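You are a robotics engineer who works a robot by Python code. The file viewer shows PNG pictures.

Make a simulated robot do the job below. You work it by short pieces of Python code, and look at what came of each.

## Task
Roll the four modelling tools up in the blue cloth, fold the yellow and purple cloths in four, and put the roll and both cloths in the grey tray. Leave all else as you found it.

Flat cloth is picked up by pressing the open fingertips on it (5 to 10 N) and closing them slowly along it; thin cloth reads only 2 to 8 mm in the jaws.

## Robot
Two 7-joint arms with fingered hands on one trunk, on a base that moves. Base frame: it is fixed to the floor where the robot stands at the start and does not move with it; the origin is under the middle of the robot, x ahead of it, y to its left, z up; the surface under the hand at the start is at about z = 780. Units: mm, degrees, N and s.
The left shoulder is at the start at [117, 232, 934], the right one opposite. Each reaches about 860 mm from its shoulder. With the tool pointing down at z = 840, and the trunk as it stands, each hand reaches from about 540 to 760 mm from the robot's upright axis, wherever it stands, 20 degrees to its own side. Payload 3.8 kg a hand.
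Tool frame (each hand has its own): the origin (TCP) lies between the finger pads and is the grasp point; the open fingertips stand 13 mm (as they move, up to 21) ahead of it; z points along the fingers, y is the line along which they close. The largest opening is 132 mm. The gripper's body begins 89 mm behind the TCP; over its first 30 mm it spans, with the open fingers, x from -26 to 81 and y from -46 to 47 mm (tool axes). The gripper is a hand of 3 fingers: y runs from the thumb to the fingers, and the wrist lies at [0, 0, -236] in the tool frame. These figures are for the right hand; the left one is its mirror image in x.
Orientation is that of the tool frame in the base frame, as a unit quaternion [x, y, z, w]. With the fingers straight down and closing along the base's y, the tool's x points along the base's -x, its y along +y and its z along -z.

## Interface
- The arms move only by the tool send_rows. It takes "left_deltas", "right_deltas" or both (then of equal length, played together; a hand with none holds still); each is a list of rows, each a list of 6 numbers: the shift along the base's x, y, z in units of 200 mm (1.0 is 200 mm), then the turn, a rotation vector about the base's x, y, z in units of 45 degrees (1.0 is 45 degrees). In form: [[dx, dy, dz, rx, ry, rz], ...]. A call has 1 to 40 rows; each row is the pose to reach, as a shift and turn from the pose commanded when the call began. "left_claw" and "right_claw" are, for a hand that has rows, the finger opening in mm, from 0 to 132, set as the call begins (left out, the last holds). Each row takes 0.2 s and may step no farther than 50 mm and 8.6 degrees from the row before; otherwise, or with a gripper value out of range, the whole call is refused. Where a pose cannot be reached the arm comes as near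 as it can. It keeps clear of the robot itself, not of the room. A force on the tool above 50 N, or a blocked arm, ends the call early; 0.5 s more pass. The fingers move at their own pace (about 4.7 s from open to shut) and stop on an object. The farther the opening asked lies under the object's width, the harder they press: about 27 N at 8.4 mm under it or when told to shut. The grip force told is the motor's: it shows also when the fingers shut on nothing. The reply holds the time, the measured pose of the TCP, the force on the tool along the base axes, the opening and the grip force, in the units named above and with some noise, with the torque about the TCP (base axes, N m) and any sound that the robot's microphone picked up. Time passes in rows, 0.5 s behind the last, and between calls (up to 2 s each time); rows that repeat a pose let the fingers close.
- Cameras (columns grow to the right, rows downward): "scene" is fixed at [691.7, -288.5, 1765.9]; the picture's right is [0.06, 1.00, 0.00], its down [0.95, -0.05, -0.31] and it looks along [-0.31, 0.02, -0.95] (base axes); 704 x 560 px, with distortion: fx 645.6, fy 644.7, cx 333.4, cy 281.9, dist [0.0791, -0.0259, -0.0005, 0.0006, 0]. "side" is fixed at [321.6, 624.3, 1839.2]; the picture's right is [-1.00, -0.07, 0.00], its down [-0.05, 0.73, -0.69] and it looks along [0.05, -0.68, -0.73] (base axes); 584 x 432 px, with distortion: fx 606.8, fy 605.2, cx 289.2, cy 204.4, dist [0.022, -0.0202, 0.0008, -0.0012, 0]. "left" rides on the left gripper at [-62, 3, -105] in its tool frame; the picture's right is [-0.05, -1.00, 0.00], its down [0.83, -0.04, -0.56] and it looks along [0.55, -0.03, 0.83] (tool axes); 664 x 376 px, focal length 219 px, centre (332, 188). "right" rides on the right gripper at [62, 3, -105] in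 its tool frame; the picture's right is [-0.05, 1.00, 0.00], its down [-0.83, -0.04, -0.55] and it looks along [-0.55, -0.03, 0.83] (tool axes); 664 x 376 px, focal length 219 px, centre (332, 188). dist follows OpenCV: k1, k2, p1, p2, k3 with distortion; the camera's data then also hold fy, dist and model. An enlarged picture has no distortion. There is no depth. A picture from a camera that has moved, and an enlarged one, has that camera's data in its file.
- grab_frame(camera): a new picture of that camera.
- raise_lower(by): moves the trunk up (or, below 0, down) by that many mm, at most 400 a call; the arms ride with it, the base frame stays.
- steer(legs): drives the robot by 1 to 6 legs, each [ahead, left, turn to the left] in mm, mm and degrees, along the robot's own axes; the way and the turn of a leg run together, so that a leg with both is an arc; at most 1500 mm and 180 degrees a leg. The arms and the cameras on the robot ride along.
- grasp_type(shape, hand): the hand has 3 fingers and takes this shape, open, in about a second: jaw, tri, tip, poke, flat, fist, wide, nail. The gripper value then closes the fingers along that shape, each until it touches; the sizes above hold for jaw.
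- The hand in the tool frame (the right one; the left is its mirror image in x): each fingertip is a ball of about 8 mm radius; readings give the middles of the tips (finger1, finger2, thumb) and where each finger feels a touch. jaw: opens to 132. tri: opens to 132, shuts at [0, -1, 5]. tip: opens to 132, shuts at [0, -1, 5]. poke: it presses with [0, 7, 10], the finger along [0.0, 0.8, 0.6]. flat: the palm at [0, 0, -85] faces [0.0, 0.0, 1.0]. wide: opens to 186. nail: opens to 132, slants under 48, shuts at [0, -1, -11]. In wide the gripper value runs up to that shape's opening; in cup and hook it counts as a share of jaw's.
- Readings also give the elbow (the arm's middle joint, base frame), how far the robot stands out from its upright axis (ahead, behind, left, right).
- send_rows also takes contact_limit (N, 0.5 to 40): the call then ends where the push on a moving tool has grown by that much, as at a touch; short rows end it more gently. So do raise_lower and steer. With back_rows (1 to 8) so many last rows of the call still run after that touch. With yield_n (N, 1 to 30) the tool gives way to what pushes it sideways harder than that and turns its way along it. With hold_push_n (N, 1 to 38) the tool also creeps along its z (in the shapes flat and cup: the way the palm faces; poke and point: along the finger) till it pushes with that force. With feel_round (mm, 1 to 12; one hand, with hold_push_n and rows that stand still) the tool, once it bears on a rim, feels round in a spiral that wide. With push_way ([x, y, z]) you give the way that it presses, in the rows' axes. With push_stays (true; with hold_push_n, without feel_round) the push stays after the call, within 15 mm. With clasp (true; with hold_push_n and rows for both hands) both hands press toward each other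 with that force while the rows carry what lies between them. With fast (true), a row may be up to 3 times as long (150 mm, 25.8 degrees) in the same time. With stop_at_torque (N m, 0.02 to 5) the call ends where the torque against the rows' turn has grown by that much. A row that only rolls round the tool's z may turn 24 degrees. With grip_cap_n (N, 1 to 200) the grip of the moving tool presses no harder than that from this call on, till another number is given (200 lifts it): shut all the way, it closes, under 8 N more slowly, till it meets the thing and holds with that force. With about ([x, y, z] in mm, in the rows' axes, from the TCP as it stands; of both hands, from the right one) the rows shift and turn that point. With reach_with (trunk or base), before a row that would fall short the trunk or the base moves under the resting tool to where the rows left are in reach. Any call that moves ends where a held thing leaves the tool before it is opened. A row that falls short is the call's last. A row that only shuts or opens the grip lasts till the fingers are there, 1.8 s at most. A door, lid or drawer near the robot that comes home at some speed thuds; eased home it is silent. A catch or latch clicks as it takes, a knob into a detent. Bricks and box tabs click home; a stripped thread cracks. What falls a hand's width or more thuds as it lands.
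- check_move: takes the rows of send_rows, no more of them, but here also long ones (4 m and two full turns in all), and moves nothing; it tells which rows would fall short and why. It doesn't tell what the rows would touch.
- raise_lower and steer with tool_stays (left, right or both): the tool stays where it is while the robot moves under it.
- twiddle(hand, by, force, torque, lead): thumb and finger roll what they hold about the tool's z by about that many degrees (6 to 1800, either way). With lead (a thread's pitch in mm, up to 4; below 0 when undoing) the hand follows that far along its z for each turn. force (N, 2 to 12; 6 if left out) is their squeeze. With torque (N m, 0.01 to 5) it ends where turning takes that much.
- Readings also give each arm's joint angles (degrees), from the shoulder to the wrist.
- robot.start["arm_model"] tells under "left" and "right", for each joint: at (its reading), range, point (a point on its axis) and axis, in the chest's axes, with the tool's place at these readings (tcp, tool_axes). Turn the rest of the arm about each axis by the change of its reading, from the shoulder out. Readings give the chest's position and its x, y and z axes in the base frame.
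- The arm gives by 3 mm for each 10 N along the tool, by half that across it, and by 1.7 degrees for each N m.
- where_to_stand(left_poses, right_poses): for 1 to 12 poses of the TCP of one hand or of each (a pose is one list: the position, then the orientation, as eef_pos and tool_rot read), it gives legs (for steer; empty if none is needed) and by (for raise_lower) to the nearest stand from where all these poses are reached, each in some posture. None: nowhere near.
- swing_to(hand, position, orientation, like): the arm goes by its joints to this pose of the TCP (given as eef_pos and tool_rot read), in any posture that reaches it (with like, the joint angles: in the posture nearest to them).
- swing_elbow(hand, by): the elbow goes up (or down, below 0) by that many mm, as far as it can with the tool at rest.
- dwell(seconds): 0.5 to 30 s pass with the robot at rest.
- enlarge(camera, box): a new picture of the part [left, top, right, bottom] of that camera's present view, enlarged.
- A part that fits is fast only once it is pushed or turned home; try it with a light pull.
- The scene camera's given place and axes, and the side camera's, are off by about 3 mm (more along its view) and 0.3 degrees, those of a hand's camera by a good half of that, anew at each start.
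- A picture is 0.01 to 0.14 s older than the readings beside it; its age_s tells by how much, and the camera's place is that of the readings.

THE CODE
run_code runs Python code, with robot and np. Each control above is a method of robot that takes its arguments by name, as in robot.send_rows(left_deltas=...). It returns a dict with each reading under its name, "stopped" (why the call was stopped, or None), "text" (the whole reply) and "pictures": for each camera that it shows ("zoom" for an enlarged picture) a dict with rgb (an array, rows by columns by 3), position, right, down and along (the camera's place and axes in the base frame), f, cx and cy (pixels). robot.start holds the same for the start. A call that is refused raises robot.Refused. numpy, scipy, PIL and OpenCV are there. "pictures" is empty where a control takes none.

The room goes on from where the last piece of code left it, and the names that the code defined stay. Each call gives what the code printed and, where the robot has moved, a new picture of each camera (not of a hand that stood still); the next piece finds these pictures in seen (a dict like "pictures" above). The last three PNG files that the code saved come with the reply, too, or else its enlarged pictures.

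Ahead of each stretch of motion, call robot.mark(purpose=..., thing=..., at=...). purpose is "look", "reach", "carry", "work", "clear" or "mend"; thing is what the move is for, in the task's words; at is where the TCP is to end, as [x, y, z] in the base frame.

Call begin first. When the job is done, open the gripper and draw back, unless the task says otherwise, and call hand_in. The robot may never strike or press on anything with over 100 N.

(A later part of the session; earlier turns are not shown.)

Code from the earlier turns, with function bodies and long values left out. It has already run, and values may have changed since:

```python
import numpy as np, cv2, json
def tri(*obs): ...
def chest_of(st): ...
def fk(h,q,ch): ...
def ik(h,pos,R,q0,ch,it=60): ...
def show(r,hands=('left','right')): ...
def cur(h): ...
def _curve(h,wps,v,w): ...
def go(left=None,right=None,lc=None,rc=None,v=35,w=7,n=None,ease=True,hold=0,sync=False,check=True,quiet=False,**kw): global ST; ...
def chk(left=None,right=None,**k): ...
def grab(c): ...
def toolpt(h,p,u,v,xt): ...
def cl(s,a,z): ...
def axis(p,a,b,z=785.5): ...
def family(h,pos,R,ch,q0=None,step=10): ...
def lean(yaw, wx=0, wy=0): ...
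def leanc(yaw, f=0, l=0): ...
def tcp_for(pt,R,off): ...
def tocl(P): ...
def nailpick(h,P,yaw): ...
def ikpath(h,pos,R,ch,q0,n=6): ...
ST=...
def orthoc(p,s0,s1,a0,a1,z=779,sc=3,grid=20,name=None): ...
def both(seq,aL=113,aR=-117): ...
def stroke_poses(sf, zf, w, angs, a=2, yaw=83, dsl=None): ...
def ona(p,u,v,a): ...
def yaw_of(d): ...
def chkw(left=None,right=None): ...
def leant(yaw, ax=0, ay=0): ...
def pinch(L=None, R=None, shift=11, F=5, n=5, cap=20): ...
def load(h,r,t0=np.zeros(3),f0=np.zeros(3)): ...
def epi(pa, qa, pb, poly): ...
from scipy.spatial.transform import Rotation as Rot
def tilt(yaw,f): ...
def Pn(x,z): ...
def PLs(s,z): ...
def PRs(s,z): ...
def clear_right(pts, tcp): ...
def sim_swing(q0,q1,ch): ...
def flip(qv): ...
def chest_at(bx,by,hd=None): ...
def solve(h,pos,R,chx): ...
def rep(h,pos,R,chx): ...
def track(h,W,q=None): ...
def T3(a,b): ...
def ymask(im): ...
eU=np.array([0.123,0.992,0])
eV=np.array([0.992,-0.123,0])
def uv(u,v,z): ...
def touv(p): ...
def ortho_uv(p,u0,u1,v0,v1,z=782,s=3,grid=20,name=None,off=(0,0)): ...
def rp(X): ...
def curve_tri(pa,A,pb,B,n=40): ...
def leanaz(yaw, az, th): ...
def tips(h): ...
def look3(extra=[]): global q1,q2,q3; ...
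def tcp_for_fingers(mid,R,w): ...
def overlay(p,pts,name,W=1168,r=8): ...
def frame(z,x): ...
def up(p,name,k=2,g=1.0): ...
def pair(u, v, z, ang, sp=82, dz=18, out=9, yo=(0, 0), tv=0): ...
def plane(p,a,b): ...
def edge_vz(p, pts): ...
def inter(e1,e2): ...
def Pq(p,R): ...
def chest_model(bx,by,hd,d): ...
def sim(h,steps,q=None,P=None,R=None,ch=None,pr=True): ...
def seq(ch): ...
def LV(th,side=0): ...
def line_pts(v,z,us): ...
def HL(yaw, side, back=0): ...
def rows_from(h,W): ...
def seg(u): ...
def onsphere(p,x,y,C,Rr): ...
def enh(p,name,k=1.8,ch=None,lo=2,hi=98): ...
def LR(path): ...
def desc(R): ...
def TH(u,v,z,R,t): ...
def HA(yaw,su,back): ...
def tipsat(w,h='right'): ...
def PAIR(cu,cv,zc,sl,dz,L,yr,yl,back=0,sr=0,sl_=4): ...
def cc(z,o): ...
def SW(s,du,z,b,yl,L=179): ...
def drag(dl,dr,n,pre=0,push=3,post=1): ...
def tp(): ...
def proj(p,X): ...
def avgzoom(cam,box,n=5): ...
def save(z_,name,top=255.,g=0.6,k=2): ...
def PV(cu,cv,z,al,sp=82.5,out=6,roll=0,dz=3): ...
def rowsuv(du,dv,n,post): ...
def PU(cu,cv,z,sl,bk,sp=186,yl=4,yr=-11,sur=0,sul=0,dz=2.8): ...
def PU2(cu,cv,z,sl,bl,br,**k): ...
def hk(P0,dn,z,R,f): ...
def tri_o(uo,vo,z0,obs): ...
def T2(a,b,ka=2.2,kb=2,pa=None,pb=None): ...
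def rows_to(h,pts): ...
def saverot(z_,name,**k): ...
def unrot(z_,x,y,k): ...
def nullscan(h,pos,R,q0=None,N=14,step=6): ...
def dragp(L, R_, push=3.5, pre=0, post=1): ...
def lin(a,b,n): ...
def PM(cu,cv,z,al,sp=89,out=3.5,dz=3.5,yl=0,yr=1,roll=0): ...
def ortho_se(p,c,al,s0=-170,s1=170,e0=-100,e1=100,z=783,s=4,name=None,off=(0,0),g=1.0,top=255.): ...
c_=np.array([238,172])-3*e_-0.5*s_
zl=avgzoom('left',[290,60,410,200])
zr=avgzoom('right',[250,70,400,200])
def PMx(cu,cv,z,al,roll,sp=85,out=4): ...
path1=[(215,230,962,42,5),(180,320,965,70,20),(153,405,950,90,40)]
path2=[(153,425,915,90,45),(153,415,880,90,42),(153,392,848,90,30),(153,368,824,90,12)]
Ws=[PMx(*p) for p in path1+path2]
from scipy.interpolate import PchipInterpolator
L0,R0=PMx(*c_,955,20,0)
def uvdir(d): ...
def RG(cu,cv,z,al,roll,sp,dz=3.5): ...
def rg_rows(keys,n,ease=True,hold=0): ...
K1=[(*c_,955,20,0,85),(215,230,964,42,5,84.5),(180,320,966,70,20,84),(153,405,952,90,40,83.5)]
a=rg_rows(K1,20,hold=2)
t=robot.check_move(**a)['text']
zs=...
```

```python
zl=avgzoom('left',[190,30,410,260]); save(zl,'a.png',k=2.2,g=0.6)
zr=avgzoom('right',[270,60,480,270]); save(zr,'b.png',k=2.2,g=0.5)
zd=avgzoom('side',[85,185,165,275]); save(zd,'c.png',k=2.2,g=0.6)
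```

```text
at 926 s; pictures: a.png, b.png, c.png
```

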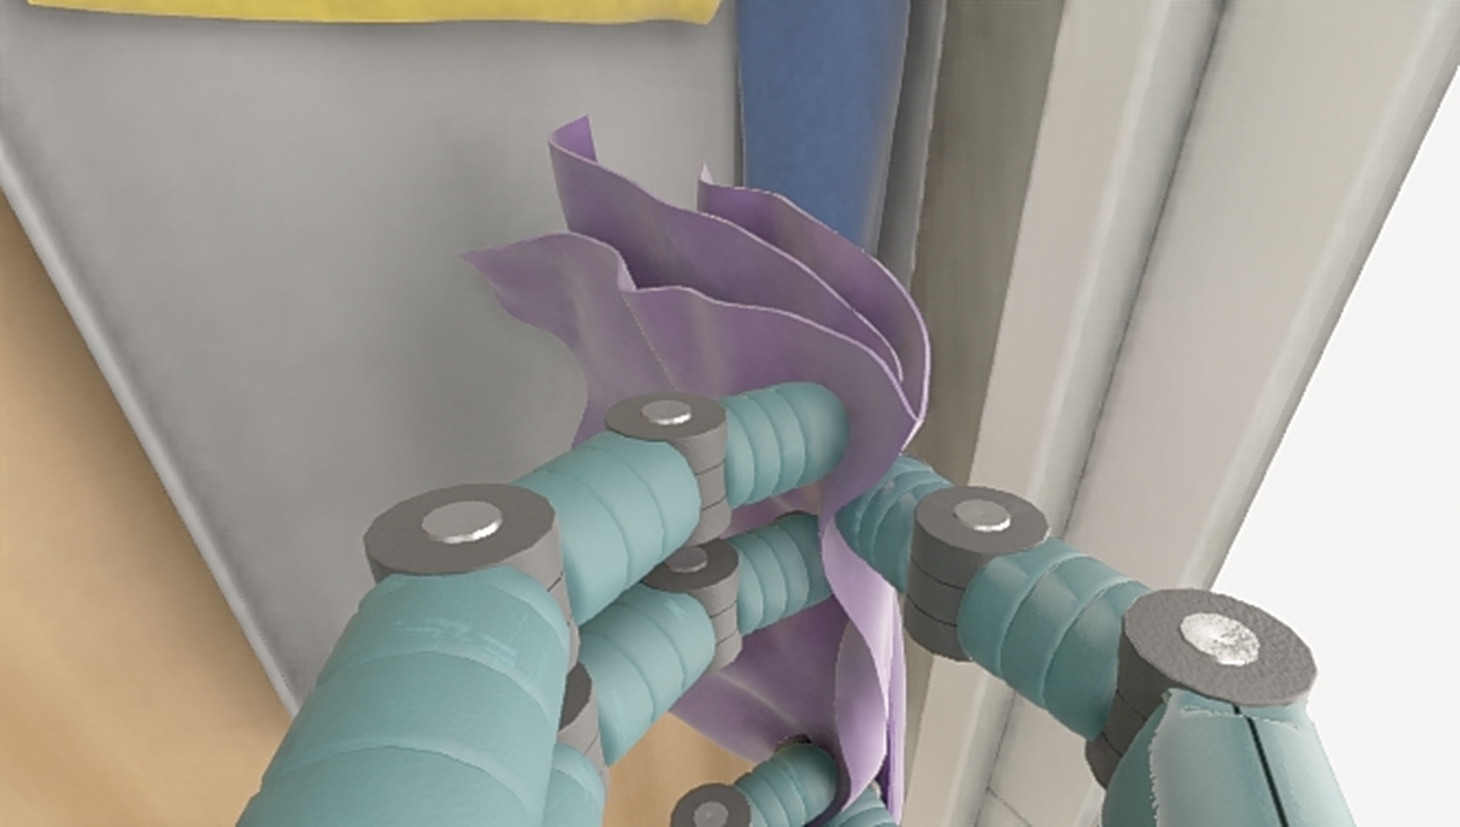

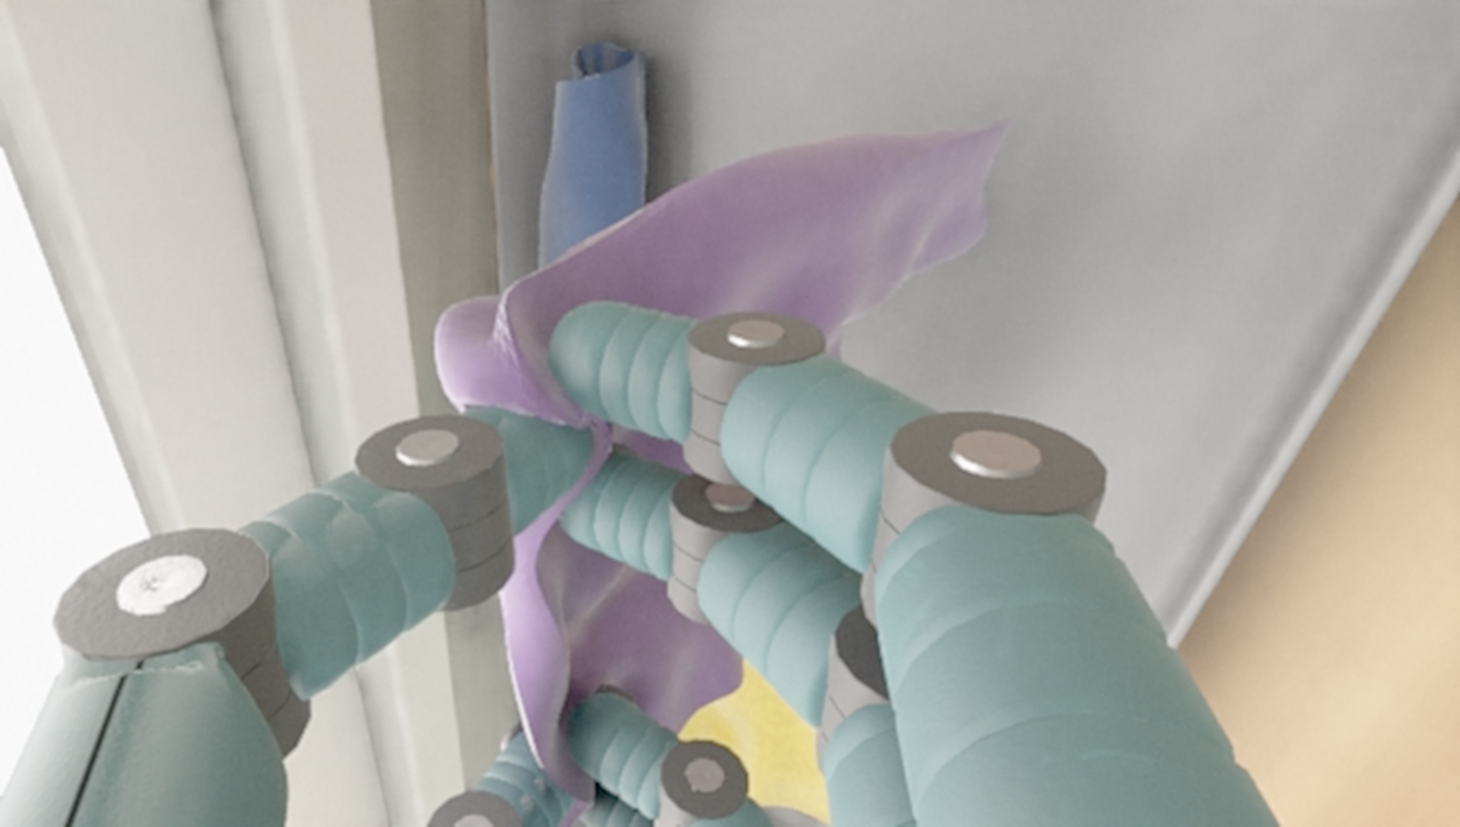

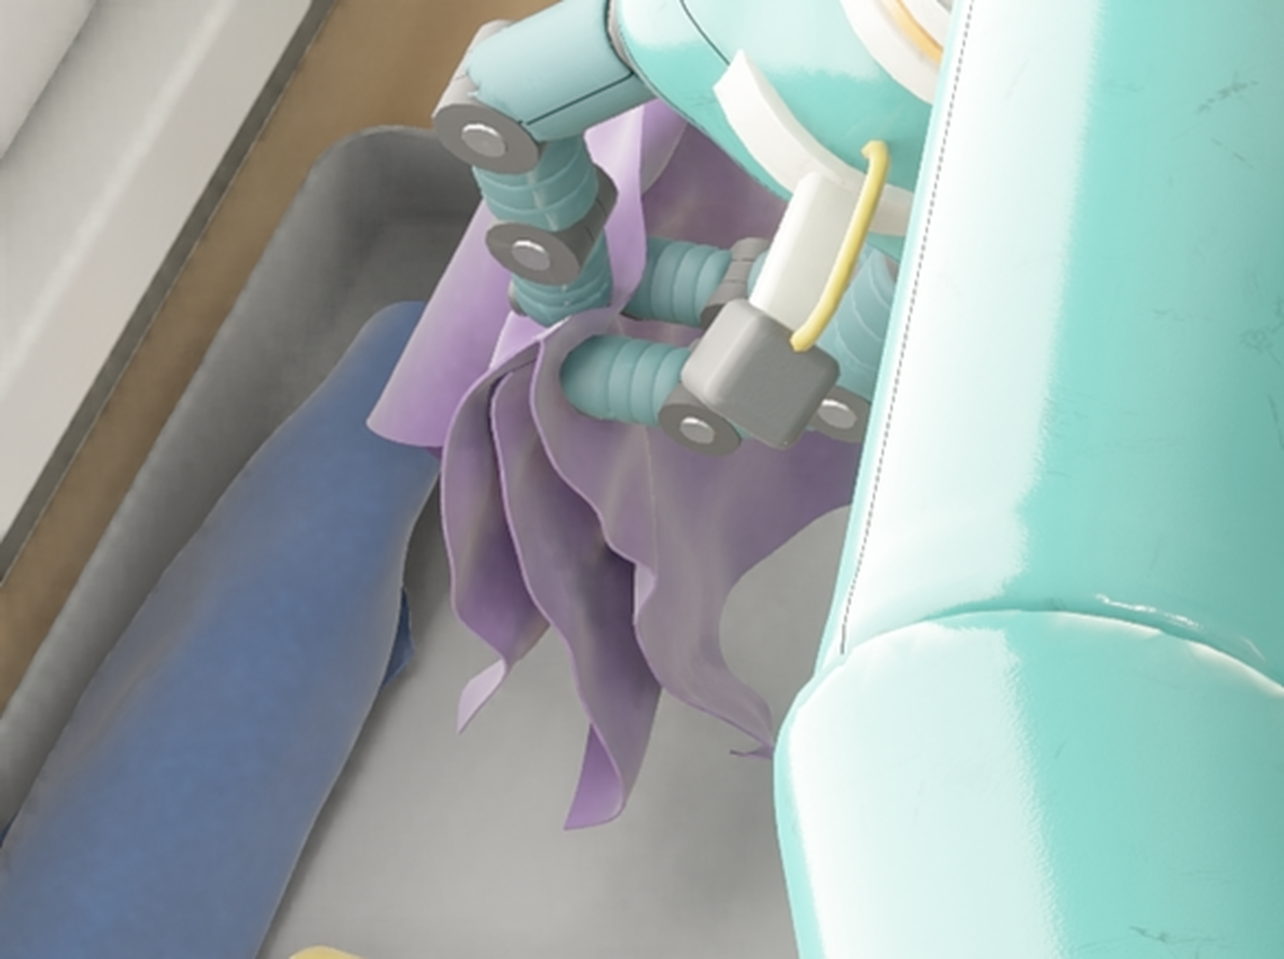

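```python
def T3(*obs):
    X,e=tri(*[(p,x/k,y/k) for p,x,y,k in obs]); return np.r_[touv(X),X[2]].round(0).tolist(),e
print('B_L',T3((zl,460,254,2.2),(zd,775,752,2.2)))
print('T_L',T3((zl,587,116,2.2),(zd,563,829,2.2)))
print('B_R',T3((zl,704,163,2.2),(zd,459,732,2.2)))
print('foldL',T3((zr,1006,123,2.2),(zs,160,445,1.8)))
def RG(cu,cv,z,al,roll,sp,beta=0,tilt=0,dz=3.5):
    a=np.radians(al); e=uvdir([np.sin(a),np.cos(a)]); s=uvdir([np.cos(a),-np.sin(a)])
    ax=np.cross([0,0,1],s); ax/=np.linalg.norm(ax); bx=np.cross([0,0,1],-e); bx/=np.linalg.norm(bx)
    Rt=Rot.from_rotvec(ax*np.radians(roll))*Rot.from_rotvec(bx*np.radians(beta))*Rot.from_euler('z',al-20,degrees=True)
    C=uv(cu,cv,z); d=e*sp/2*np.cos(np.radians(tilt))+np.array([0,0,sp/2*np.sin(np.radians(tilt))-dz/2])
    return (C+d,Rt*L0[1]),(C-d,Rt*R0[1])
chx=chest_of(ST); SH=fk('left',ST['left_joint angles'],chx)[2][1]; print(touv(SH),SH[2])
for k in [(8,395,925,0,50,84,12),(8,395,925,0,50,84,18),(8,390,925,5,55,84,15),(8,385,925,8,55,84,12),(60,398,895,3,50,84,12),(130,404,855,0,40,84,12),(200,406,812,0,22,84,12),(200,406,812,0,25,84,8)]:
    A=RG(*k); w=A[0][0]+A[0][1].apply([0,0,-236]); q,err,el=ik('left',A[0][0],A[0][1],ST['left_joint angles'],chx,it=200)
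    print(k,'wrist',touv(w).round(0),w[2].round(0),'d %.0f'%np.linalg.norm(w-SH),'err %.3f'%err,q.round().astype(int).tolist())
```

```text
B_L ([208.0, 387.0, 842.0], [1.1, 1.1])
T_L ([231.0, 423.0, 837.0], [2.0, 2.0])
B_R ([222.0, 445.0, 849.0], [2.6, 2.6])
foldL ([89.0, 390.0, 825.0], [1.1, 1.1])
[ 529.51409665 -137.47812112] 1016.0043091669395
(8, 395, 925, 0, 50, 84, 12) wrist [187. 404.] 1073.0 d 643 err 0.108 [132, 0, -57, 2, -67, 60, -61]
(8, 395, 925, 0, 50, 84, 18) wrist [183. 380.] 1070.0 d 625 err 0.007 [132, 3, -65, 11, -67, 54, -52]
(8, 390, 925, 5, 55, 84, 15) wrist [197. 370.] 1056.0 d 609 err 0.000 [125, 14, -65, 36, -75, 45, -35]
(8, 385, 925, 8, 55, 84, 12) wrist [199. 367.] 1057.0 d 605 err 0.001 [125, 16, -65, 39, -75, 45, -32]
(60, 398, 895, 3, 50, 84, 12) wrist [239. 397.] 1043.0 d 610 err 0.001 [123, 18, -64, 35, -71, 54, -44]
(130, 404, 855, 0, 40, 84, 12) wrist [280. 413.] 1032.0 d 605 err 0.001 [121, 24, -68, 39, -72, 61, -47]
(200, 406, 812, 0, 22, 84, 12) wrist [287. 415.] 1027.0 d 603 err 0.000 [123, 26, -76, 40, -79, 70, -45]
(200, 406, 812, 0, 25, 84, 8) wrist [299. 431.] 1024.0 d 614 err 0.000 [123, 23, -73, 31, -75, 73, -53]
at 926 s; pictures: none, as the robot has not moved
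```

```python
K2=[(153,405,952,90,40,83.5,0),(100,386,956,52,43,84,4),(30,378,952,16,52,84,10),(2,383,935,7,55,84,12),(0,385,916,6,55,84,12)]
for h,p in zip(('left','right'),RG(*K2[0])):
    P,R=cur(h); print(h,(P-p[0]).round(1),np.degrees((R*p[1].inv()).magnitude()).round(1))
def rg_rows(keys,n,ease=True,hold=0):
    K=np.array(keys,float); d=np.r_[0,np.cumsum(np.maximum(np.linalg.norm(np.diff(K[:,:3],axis=0),axis=1),3*np.linalg.norm(np.diff(K[:,3:5],axis=0),axis=1)))]; d/=d[-1]
    f=PchipInterpolator(d,K); t=np.arange(1,n+1)/n
    if ease: t=0.5*t+0.5*(0.5-0.5*np.cos(np.pi*t))
    A0=RG(*K[0]); a={'left_deltas':[],'right_deltas':[]}
    for x in f(t):
        for h,p,p0 in zip(('left','right'),RG(*x),A0):
            a[h+'_deltas'].append(list(map(float,np.r_[(p[0]-p0[0])/200,np.degrees((p[1]*p0[1].inv()).as_rotvec())/45])))
    for k in a: a[k]+= [a[k][-1]]*hold
    return a
Ws=[RG(*k) for k in K2[1:]]; track('left',[w[0] for w in Ws]); track('right',[w[1] for w in Ws])
a=rg_rows(K2,24,hold=2); t=robot.check_move(**a)['text']; print(t[:500])
K3=[(0,385,916,6,55,84,12),(12,388,903,5,55,84,12),(43,393,903,4,55,84,12),(80,398,896,3,55,84,12),(110,402,876,2,53,84,11),(131,405,852,1,50,84,10),(152,406,834,0,45,84,10),(180,406,821,0,35,84,10),(203,406,812,0,25,84,10)]
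Ws=[RG(*k) for k in K2[1:]+K3[1:]]; chkw([w[0] for w in Ws],[w[1] for w in Ws])
```

```text
left [ 0.6 -0.4 -3.2] 0.3
right [-0.6 -0.3 -2. ] 0.3
l [ 704. -223.  954.] err 0.0 [134, 35, -77, 75, -104, 61, 43] elb [ 516.  180. 1094.] 
l [ 699. -314.  950.] err 0.0 [127, 23, -67, 53, -86, 48, -11] elb [ 511.  127. 1044.] 
l [ 701. -349.  933.] err 0.1 [126, 13, -60, 34, -78, 49, -34] elb [ 489.   78. 1025.] 
l [ 703. -352.  914.] err 0.1 [124, 11, -59, 30, -77, 49, -39] elb [ 484.   69. 1016.] 
r [ 644. -282.  958.] err 0.0 [128, 67, -73, 110, -117, 97, 97] elb [ 343. -439. 1095.] clr 155
r [ 616. -327.  954.] err 0.0 [133, 60, -85, 105, -120, 115, 125] elb [ 367. -407. 1108.] clr 181
r [ 617. -349.  937.] err 0.0 [134, 59, -93, 102, -120, 115, 132] elb [ 372. -398. 1110.] clr 186
r [ 619. -351.  918.] err 0.0 [133, 58, -94, 101, -120, 114, 133] elb [ 377. -396. 1100.] clr 189
every row is in reach
left fingertips at the last pose, as now bent (base frame): [[716.0, -350.0, 902.0], [692.0, -353.0, 902.0], [704.0, -358.0, 915.0]]
right fingertips at the last pose, as now bent (base frame): [[608.0, -353.0, 907.0], [631.0, -349.0, 910.0], [619.0, -356.0, 917.0]]
every row is in reach
at 926 s; pictures: scene, side
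```

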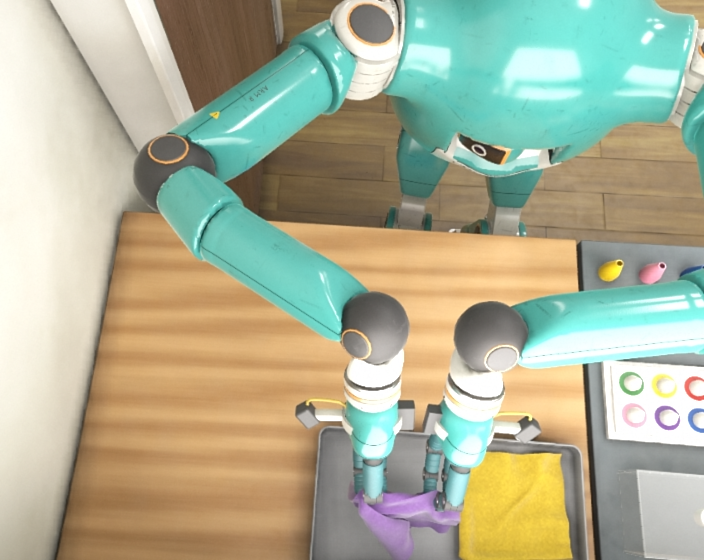

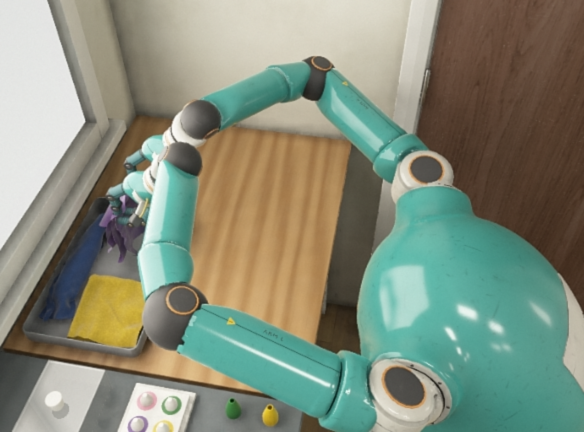

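```python
def RG(cu,cv,z,al,roll,sp,beta=0,dr=0,dz=3.5):
    a=np.radians(al); e=uvdir([np.sin(a),np.cos(a)]); s=uvdir([np.cos(a),-np.sin(a)])
    ax=np.cross([0,0,1],s); ax/=np.linalg.norm(ax); bx=np.cross([0,0,1],-e); bx/=np.linalg.norm(bx)
    Rt=lambda ro: Rot.from_rotvec(ax*np.radians(ro))*Rot.from_rotvec(bx*np.radians(beta))*Rot.from_euler('z',al-20,degrees=True)
    C=uv(cu,cv,z); d=e*sp/2+np.array([0,0,-dz/2])
    return (C+d,Rt(roll)*L0[1]),(C-d,Rt(roll-dr)*R0[1])
K2=[(153,405,952,90,40,83.5,0,0),(100,386,956,52,43,84,4,4),(30,378,952,16,52,84,10,10),(2,383,935,7,55,84,12,12),(0,385,916,6,55,84,12,12)]
K3=[K2[-1],(12,388,903,5,55,84,12,12),(43,393,903,4,55,84,12,12),(80,398,896,3,55,84,12,12),(110,402,876,2,53,84,11,11),(131,405,852,1,50,84,10,10),(152,406,834,0,45,84,10,10),(180,406,821,0,35,84,10,9),(203,406,812,0,26,84,10,8)]
def segd(p,a,b):
    t=np.clip((p-a)@(b-a)/((b-a)@(b-a)),0,1); return np.linalg.norm(p-a-t*(b-a))
ql=np.array(ST['left_joint angles'],float); qr=np.array(ST['right_joint angles'],float)
for k in K2[1:]+K3[1:]:
    A=RG(*k); ql,e1,_=ik('left',*A[0],ql,chx,it=200); qr,e2,_=ik('right',*A[1],qr,chx,it=200)
    pL=fk('left',ql,chx)[2]; oR=fk('right',qr,chx); wl=A[0][0]+A[0][1].apply([0,0,-236]); wr=A[1][0]+A[1][1].apply([0,0,-236])
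    print(k[:5],'gap %.0f'%segd(wr,wl,pL[3]),'err %.3f %.3f'%(e1,e2),ql.round().astype(int).tolist(),qr.round().astype(int).tolist(),'clr %d'%clear_right(oR[2],oR[0]))
Ws=[RG(*k) for k in K2[1:]+K3[1:]]; chkw([w[0] for w in Ws],[w[1] for w in Ws])
a=rg_rows(K2,24,hold=2); t=robot.check_move(**a)['text']; print(t[:60])
```

```text
(100, 386, 956, 52, 43) gap 118 err 0.000 0.000 [134, 35, -78, 75, -104, 61, 43] [128, 67, -72, 107, -113, 96, 95] clr 155
(30, 378, 952, 16, 52) gap 124 err 0.000 0.000 [127, 23, -68, 53, -85, 48, -11] [129, 63, -75, 103, -116, 113, 123] clr 169
(2, 383, 935, 7, 55) gap 122 err 0.001 0.000 [126, 13, -61, 34, -77, 48, -35] [127, 63, -77, 101, -118, 115, 128] clr 170
(0, 385, 916, 6, 55) gap 119 err 0.000 0.000 [125, 11, -60, 30, -76, 48, -40] [125, 62, -78, 100, -119, 114, 130] clr 172
(12, 388, 903, 5, 55) gap 118 err 0.000 0.000 [123, 12, -59, 32, -76, 49, -42] [124, 59, -79, 99, -119, 114, 132] clr 180
(43, 393, 903, 4, 55) gap 118 err 0.001 0.001 [120, 18, -59, 40, -75, 50, -41] [126, 54, -80, 95, -118, 115, 135] clr 198
(80, 398, 896, 3, 55) gap 117 err 0.000 0.000 [117, 24, -58, 46, -75, 51, -42] [128, 47, -83, 90, -115, 115, 138] clr 216
(110, 402, 876, 2, 53) gap 111 err 0.000 0.000 [115, 26, -58, 46, -73, 54, -46] [127, 41, -83, 84, -115, 115, 140] clr 229
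(131, 405, 852, 1, 50) gap 104 err 0.000 0.000 [114, 27, -58, 43, -72, 58, -51] [126, 37, -83, 79, -114, 113, 142] clr 236
(152, 406, 834, 0, 45) gap 102 err 0.000 0.000 [114, 27, -60, 43, -74, 61, -52] [124, 35, -81, 77, -113, 111, 144] clr 238
(180, 406, 821, 0, 35) gap 100 err 0.000 0.000 [117, 28, -65, 42, -77, 66, -49] [122, 36, -77, 77, -111, 106, 147] clr 237
(203, 406, 812, 0, 26) gap 96 err 0.000 0.000 [120, 27, -69, 40, -80, 71, -48] [120, 36, -73, 78, -109, 102, 148] clr 235
every row is in reach
every row is in reach
left fingertips at the last pose, as n
at 926 s; pictures: scene, side
```

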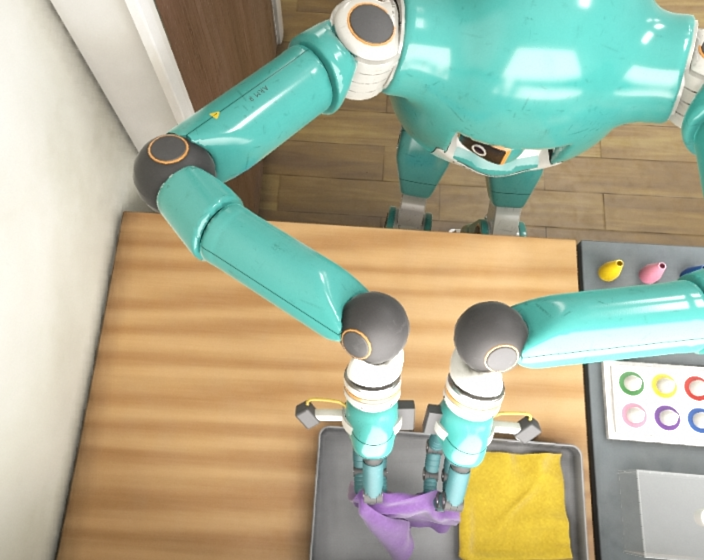

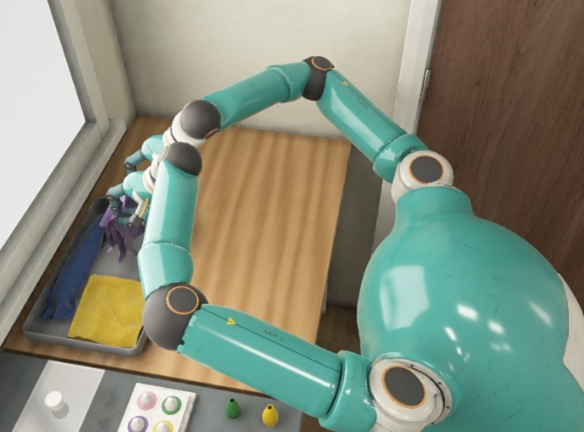

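```python
K2=[(153,405,952,90,40,83.5,0,0),(100,386,956,52,43,84,4,6),(30,378,952,16,52,84,10,14),(2,383,935,7,55,84,12,17),(0,385,916,6,55,84,12,17)]
a=rg_rows(K2,24,hold=3); t=robot.check_move(**a)['text']; print(t[:40])
if 'every row is in reach' in t:
    robot.mark(purpose='carry',thing='purple cloth',at=[float(x) for x in uv(203,406,812)])
    r=robot.send_rows(**a); ST.update(r); show(r)
    for h in('left','right'): print(h,r[h+'_fingertips'],touv(cur(h)[0]).round(1))
    zs=avgzoom('scene',[220,430,400,560]); save(zs,'a.png',k=1.8,g=0.8)
    zl=avgzoom('left',[170,20,430,280]); save(zl,'b.png',k=2.2,g=0.7)
    zr=avgzoom('right',[250,40,520,280]); save(zr,'c.png',k=2.2,g=0.6)
```

```text
every row is in reach
left fingertips at
t 931.6 stopped None
left pos [703.5, -351.9, 910.0] z [ 0.12 -0.81 -0.57] y [ 0.    0.57 -0.82] w 0.0 gf 19.9 F [-2.1, 0.1, -0.9] elb [483.0, 66.9, 1012.8] q [124, 10, -58, 29, -78, 49, -41]
right pos [618.7, -351.3, 915.2] z [ 0.26 -0.6  -0.76] y [-0.02  0.78 -0.62] w 0.0 gf 19.9 F [1.3, 0.1, -0.1] elb [348.1, -423.0, 1117.9] q [136, 65, -93, 100, -108, 102, 133]
left [[-11.8, 8.2, 5.1], [11.2, 6.5, 5.1], [0.7, -6.7, 3.5]] [  4.7 427. ]
right [[12.2, 6.4, 4.0], [-11.8, 4.2, 5.3], [0.4, -4.8, 2.7]] [ -5.1 342.8]
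at 932 s; pictures: scene, right, left, side, a.png, b.png, c.png
```

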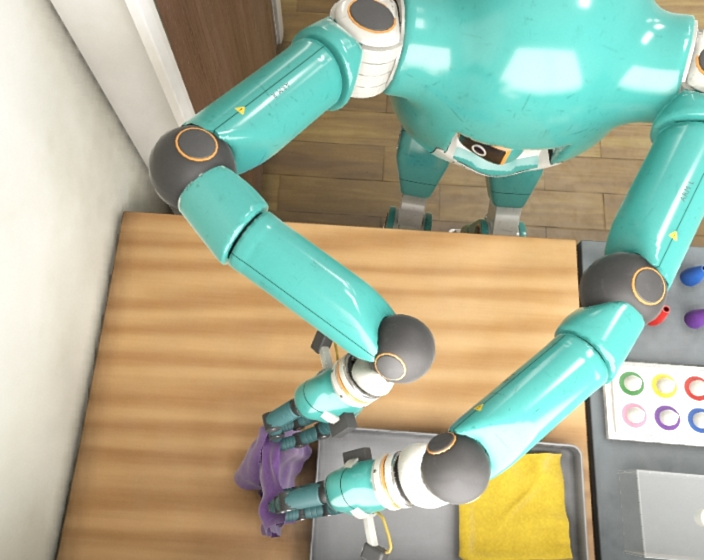

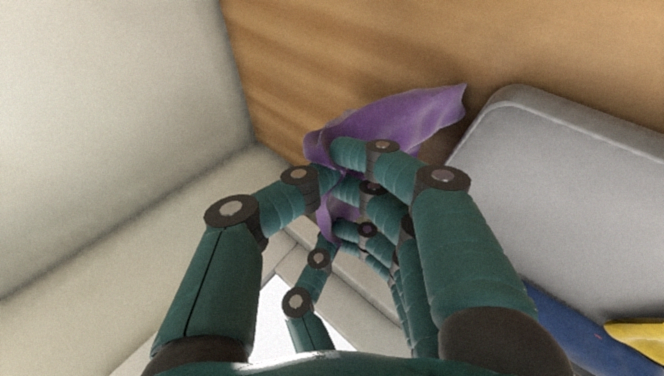

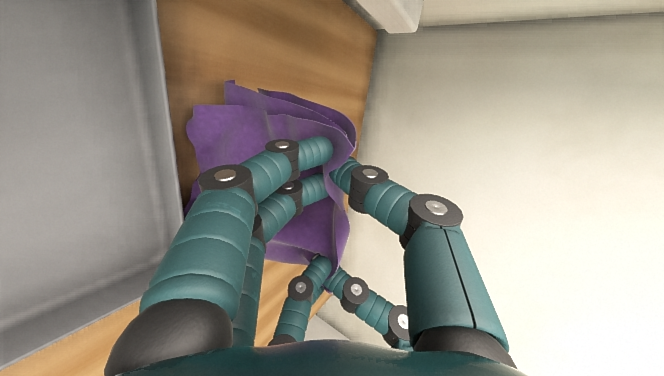

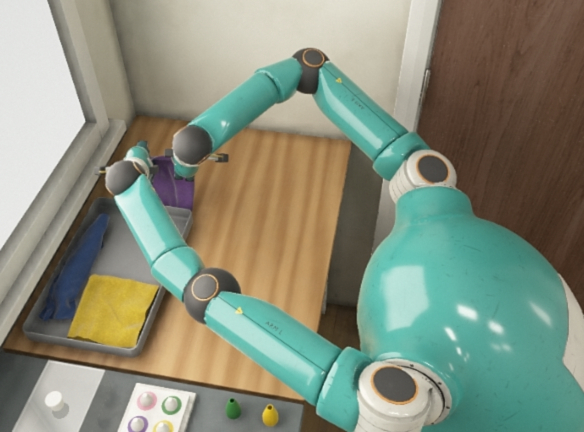

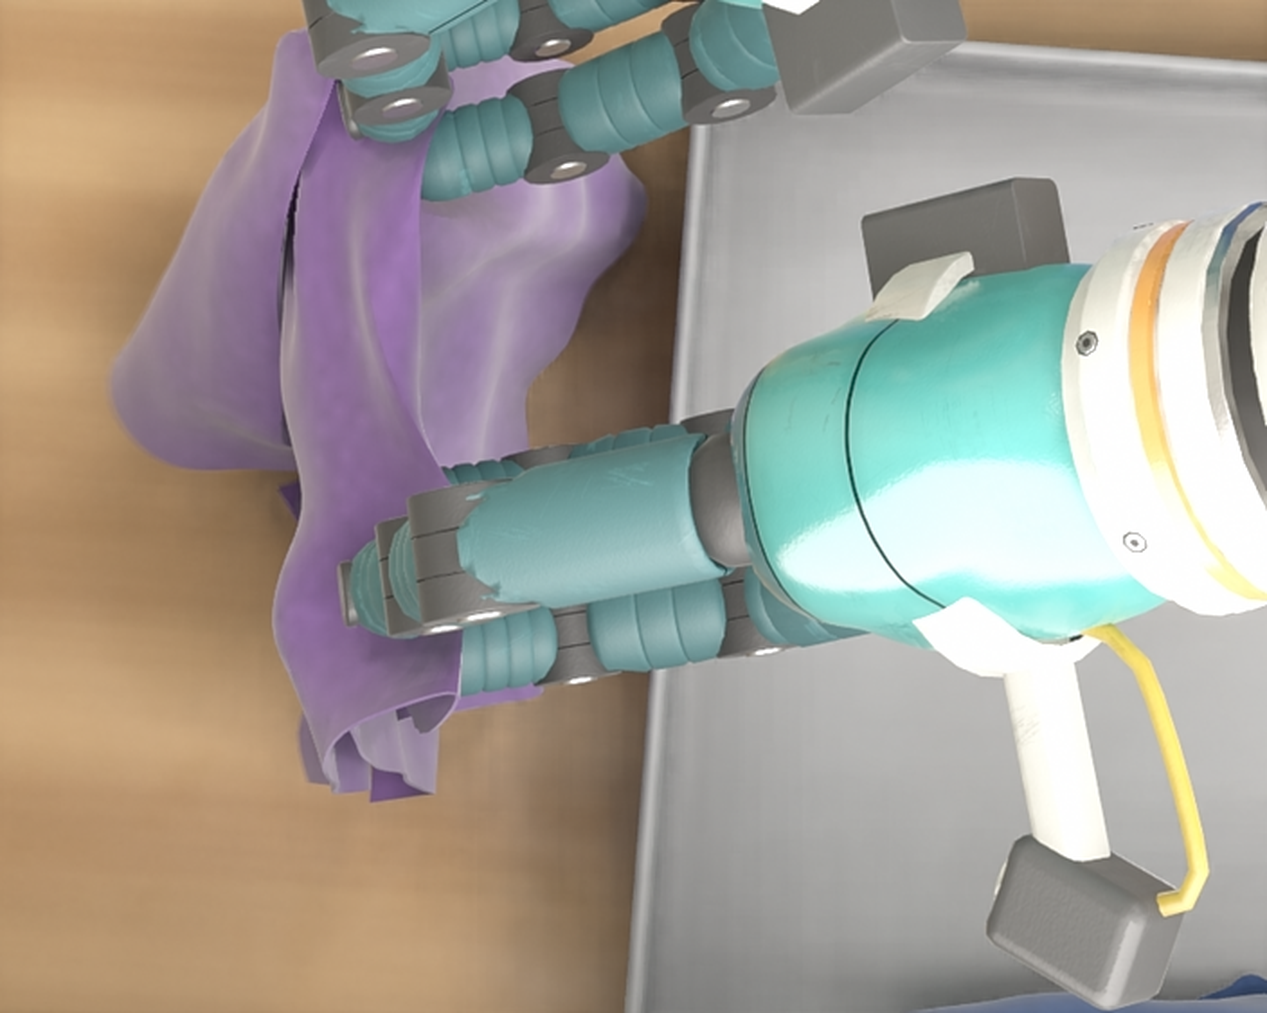

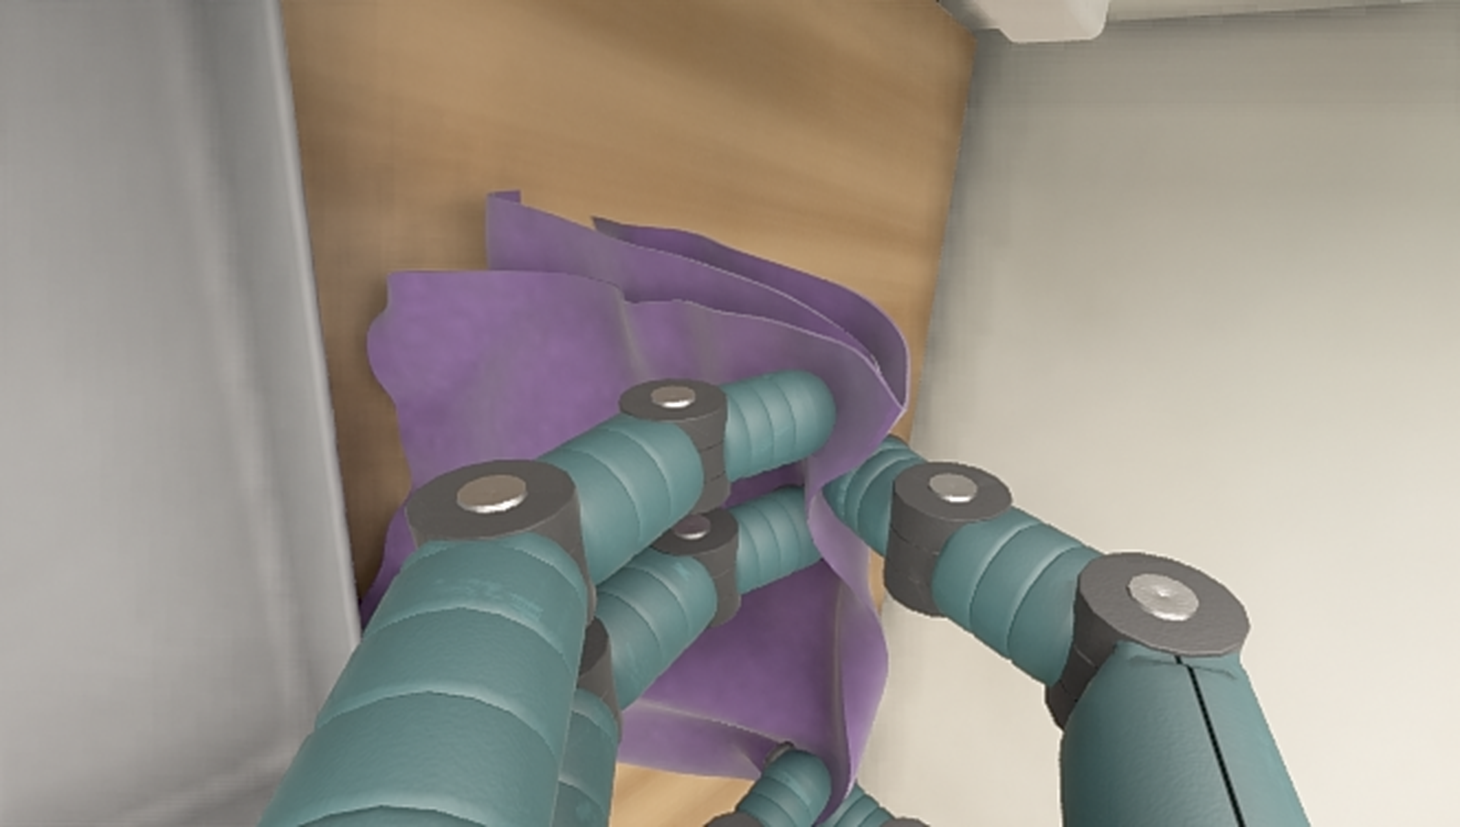

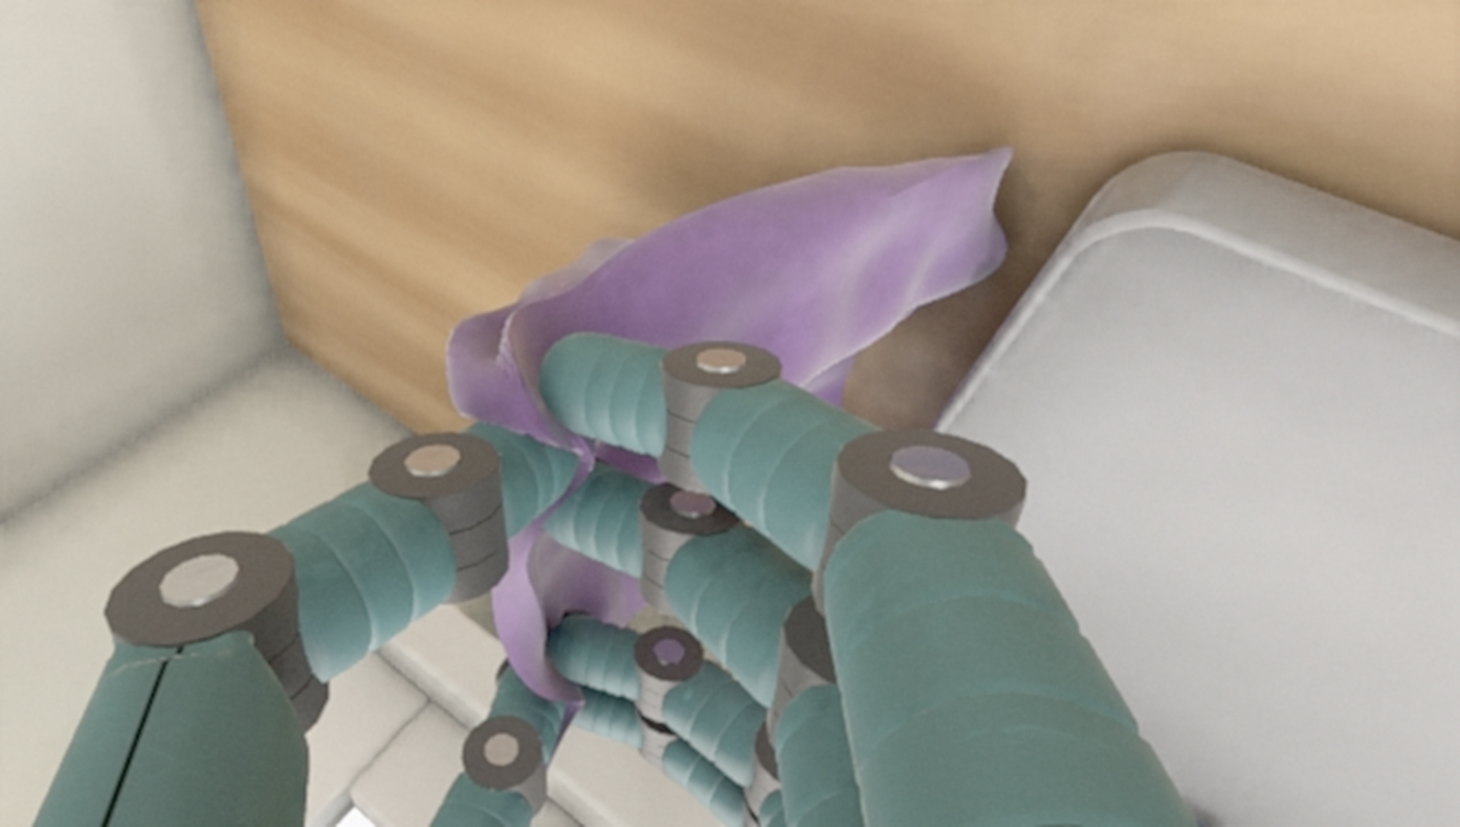

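```python
zd=avgzoom('side',[125,145,215,225]); save(zd,'a.png',k=2.2,g=0.6)
print('B_L',T3((zl,390,272,2.2),(zs,542,690,1.8)))
print('T_L',T3((zl,520,191,2.2),(zs,371,800,1.8)),T3((zl,488,195,2.2),(zs,435,794,1.8)))
print('B_R',T3((zl,592,216,2.2),(zs,305,781,1.8)))
print('bulge',T3((zr,1005,245,2.2),(zs,645,205,1.8)))
```

```text
B_L ([17.0, 449.0, 793.0], [0.7, 0.7])
T_L ([-14.0, 471.0, 796.0], [0.3, 0.3]) ([-1.0, 469.0, 803.0], [0.3, 0.3])
B_R ([-27.0, 468.0, 808.0], [0.2, 0.2])
bulge ([31.0, 352.0, 777.0], [0.9, 0.9])
at 932 s; pictures: a.png
```

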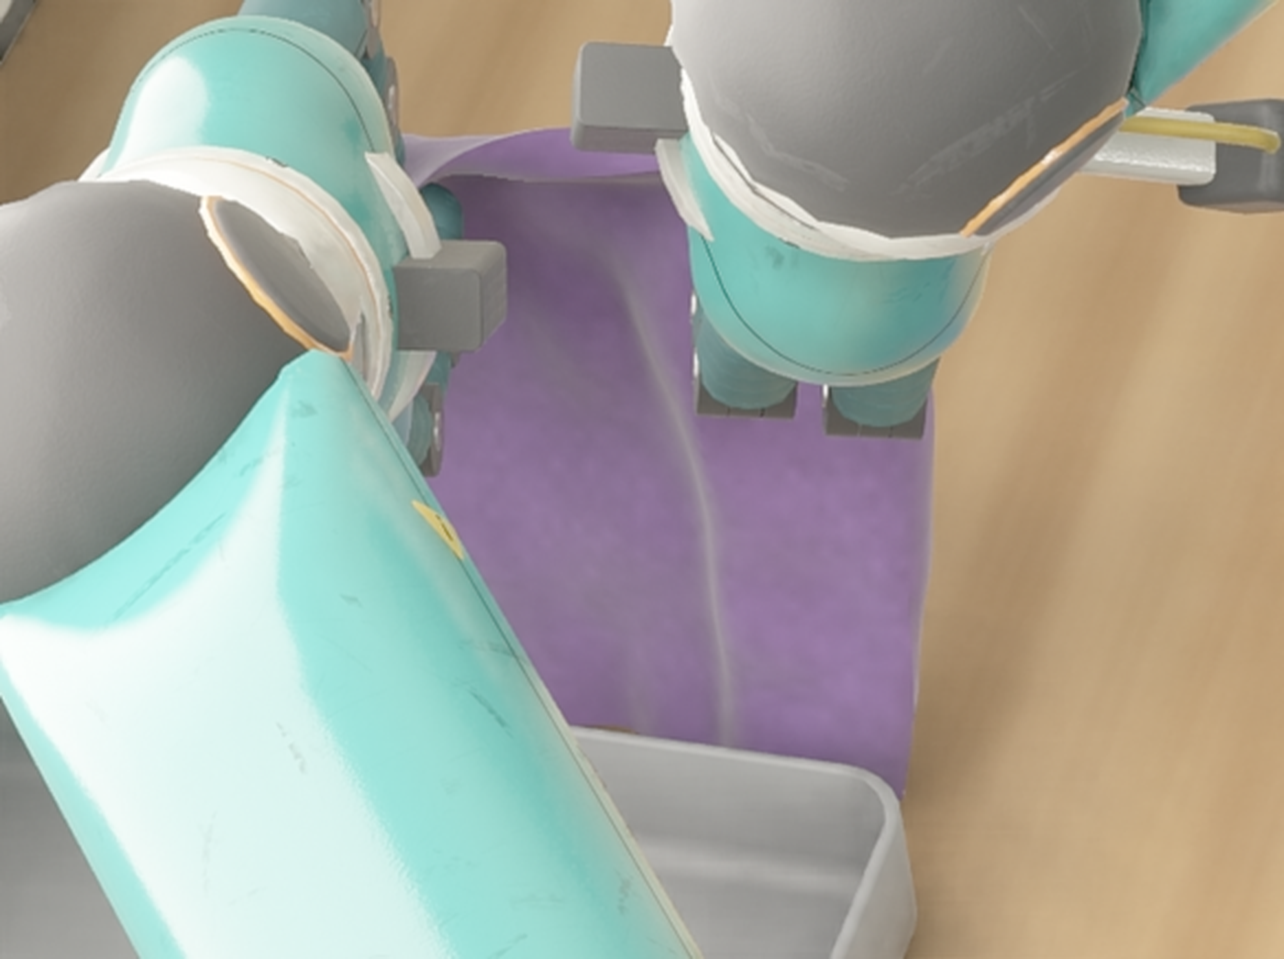

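```python
K3=[K2[-1],(22,392,913,5,55,84,12,17),(48,397,907,4,55,84,12,17),(82,401,897,3,55,84,12,17),(111,404,877,2,53,84,11,16),(128,406,856,1,51,84,10,14),(140,406,843,0.5,48,84,10,13)]
a=rg_rows(K3,18,hold=1); t=robot.check_move(**a)['text']; print(t[:300])
if 'every row is in reach' in t:
    r=robot.send_rows(**a); ST.update(r); show(r)
    for h in('left','right'): print(h,r[h+'_fingertips'],touv(cur(h)[0]).round(1))
    zs=avgzoom('scene',[280,425,450,560]); save(zs,'a.png',k=1.8,g=0.8)
    zl=avgzoom('left',[170,20,430,280]); save(zl,'b.png',k=2.2,g=0.7)
    zr=avgzoom('right',[230,40,500,280]); save(zr,'c.png',k=2.2,g=0.6)
```

```text
every row is in reach
left fingertips at the last pose, as now bent (base frame): [[754.0, -218.0, 829.0], [730.0, -218.0, 829.0], [741.0, -226.0, 841.0]]
right fingertips at the last pose, as now bent (base frame): [[646.0, -208.0, 833.0], [670.0, -209.0, 838.0], [657.0, -216.0, 842.0]]
t 936.3 stopped None
left pos [741.1, -219.3, 837.4] z [ 0.01 -0.75 -0.66] y [ 0.06  0.66 -0.75] w 0.0 gf 19.3 F [-1.7, 0.3, -0.7] elb [520.9, 163.1, 972.9] q [113, 26, -56, 42, -74, 60, -52]
right pos [656.9, -210.3, 841.8] z [ 0.17 -0.58 -0.79] y [ 0.07  0.81 -0.58] w 0.0 gf 20.1 F [0.6, -0.1, -0.3] elb [426.9, -298.0, 1082.1] q [133, 38, -95, 79, -102, 102, 146]
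left [[-11.8, 8.2, 5.1], [11.2, 6.5, 5.1], [0.7, -6.7, 3.5]] [140.9 448. ]
right [[12.2, 6.4, 4.0], [-11.8, 4.2, 5.3], [0.4, -4.8, 2.7]] [139.4 363.4]
at 937 s; pictures: scene, right, left, side, a.png, b.png, c.png
```

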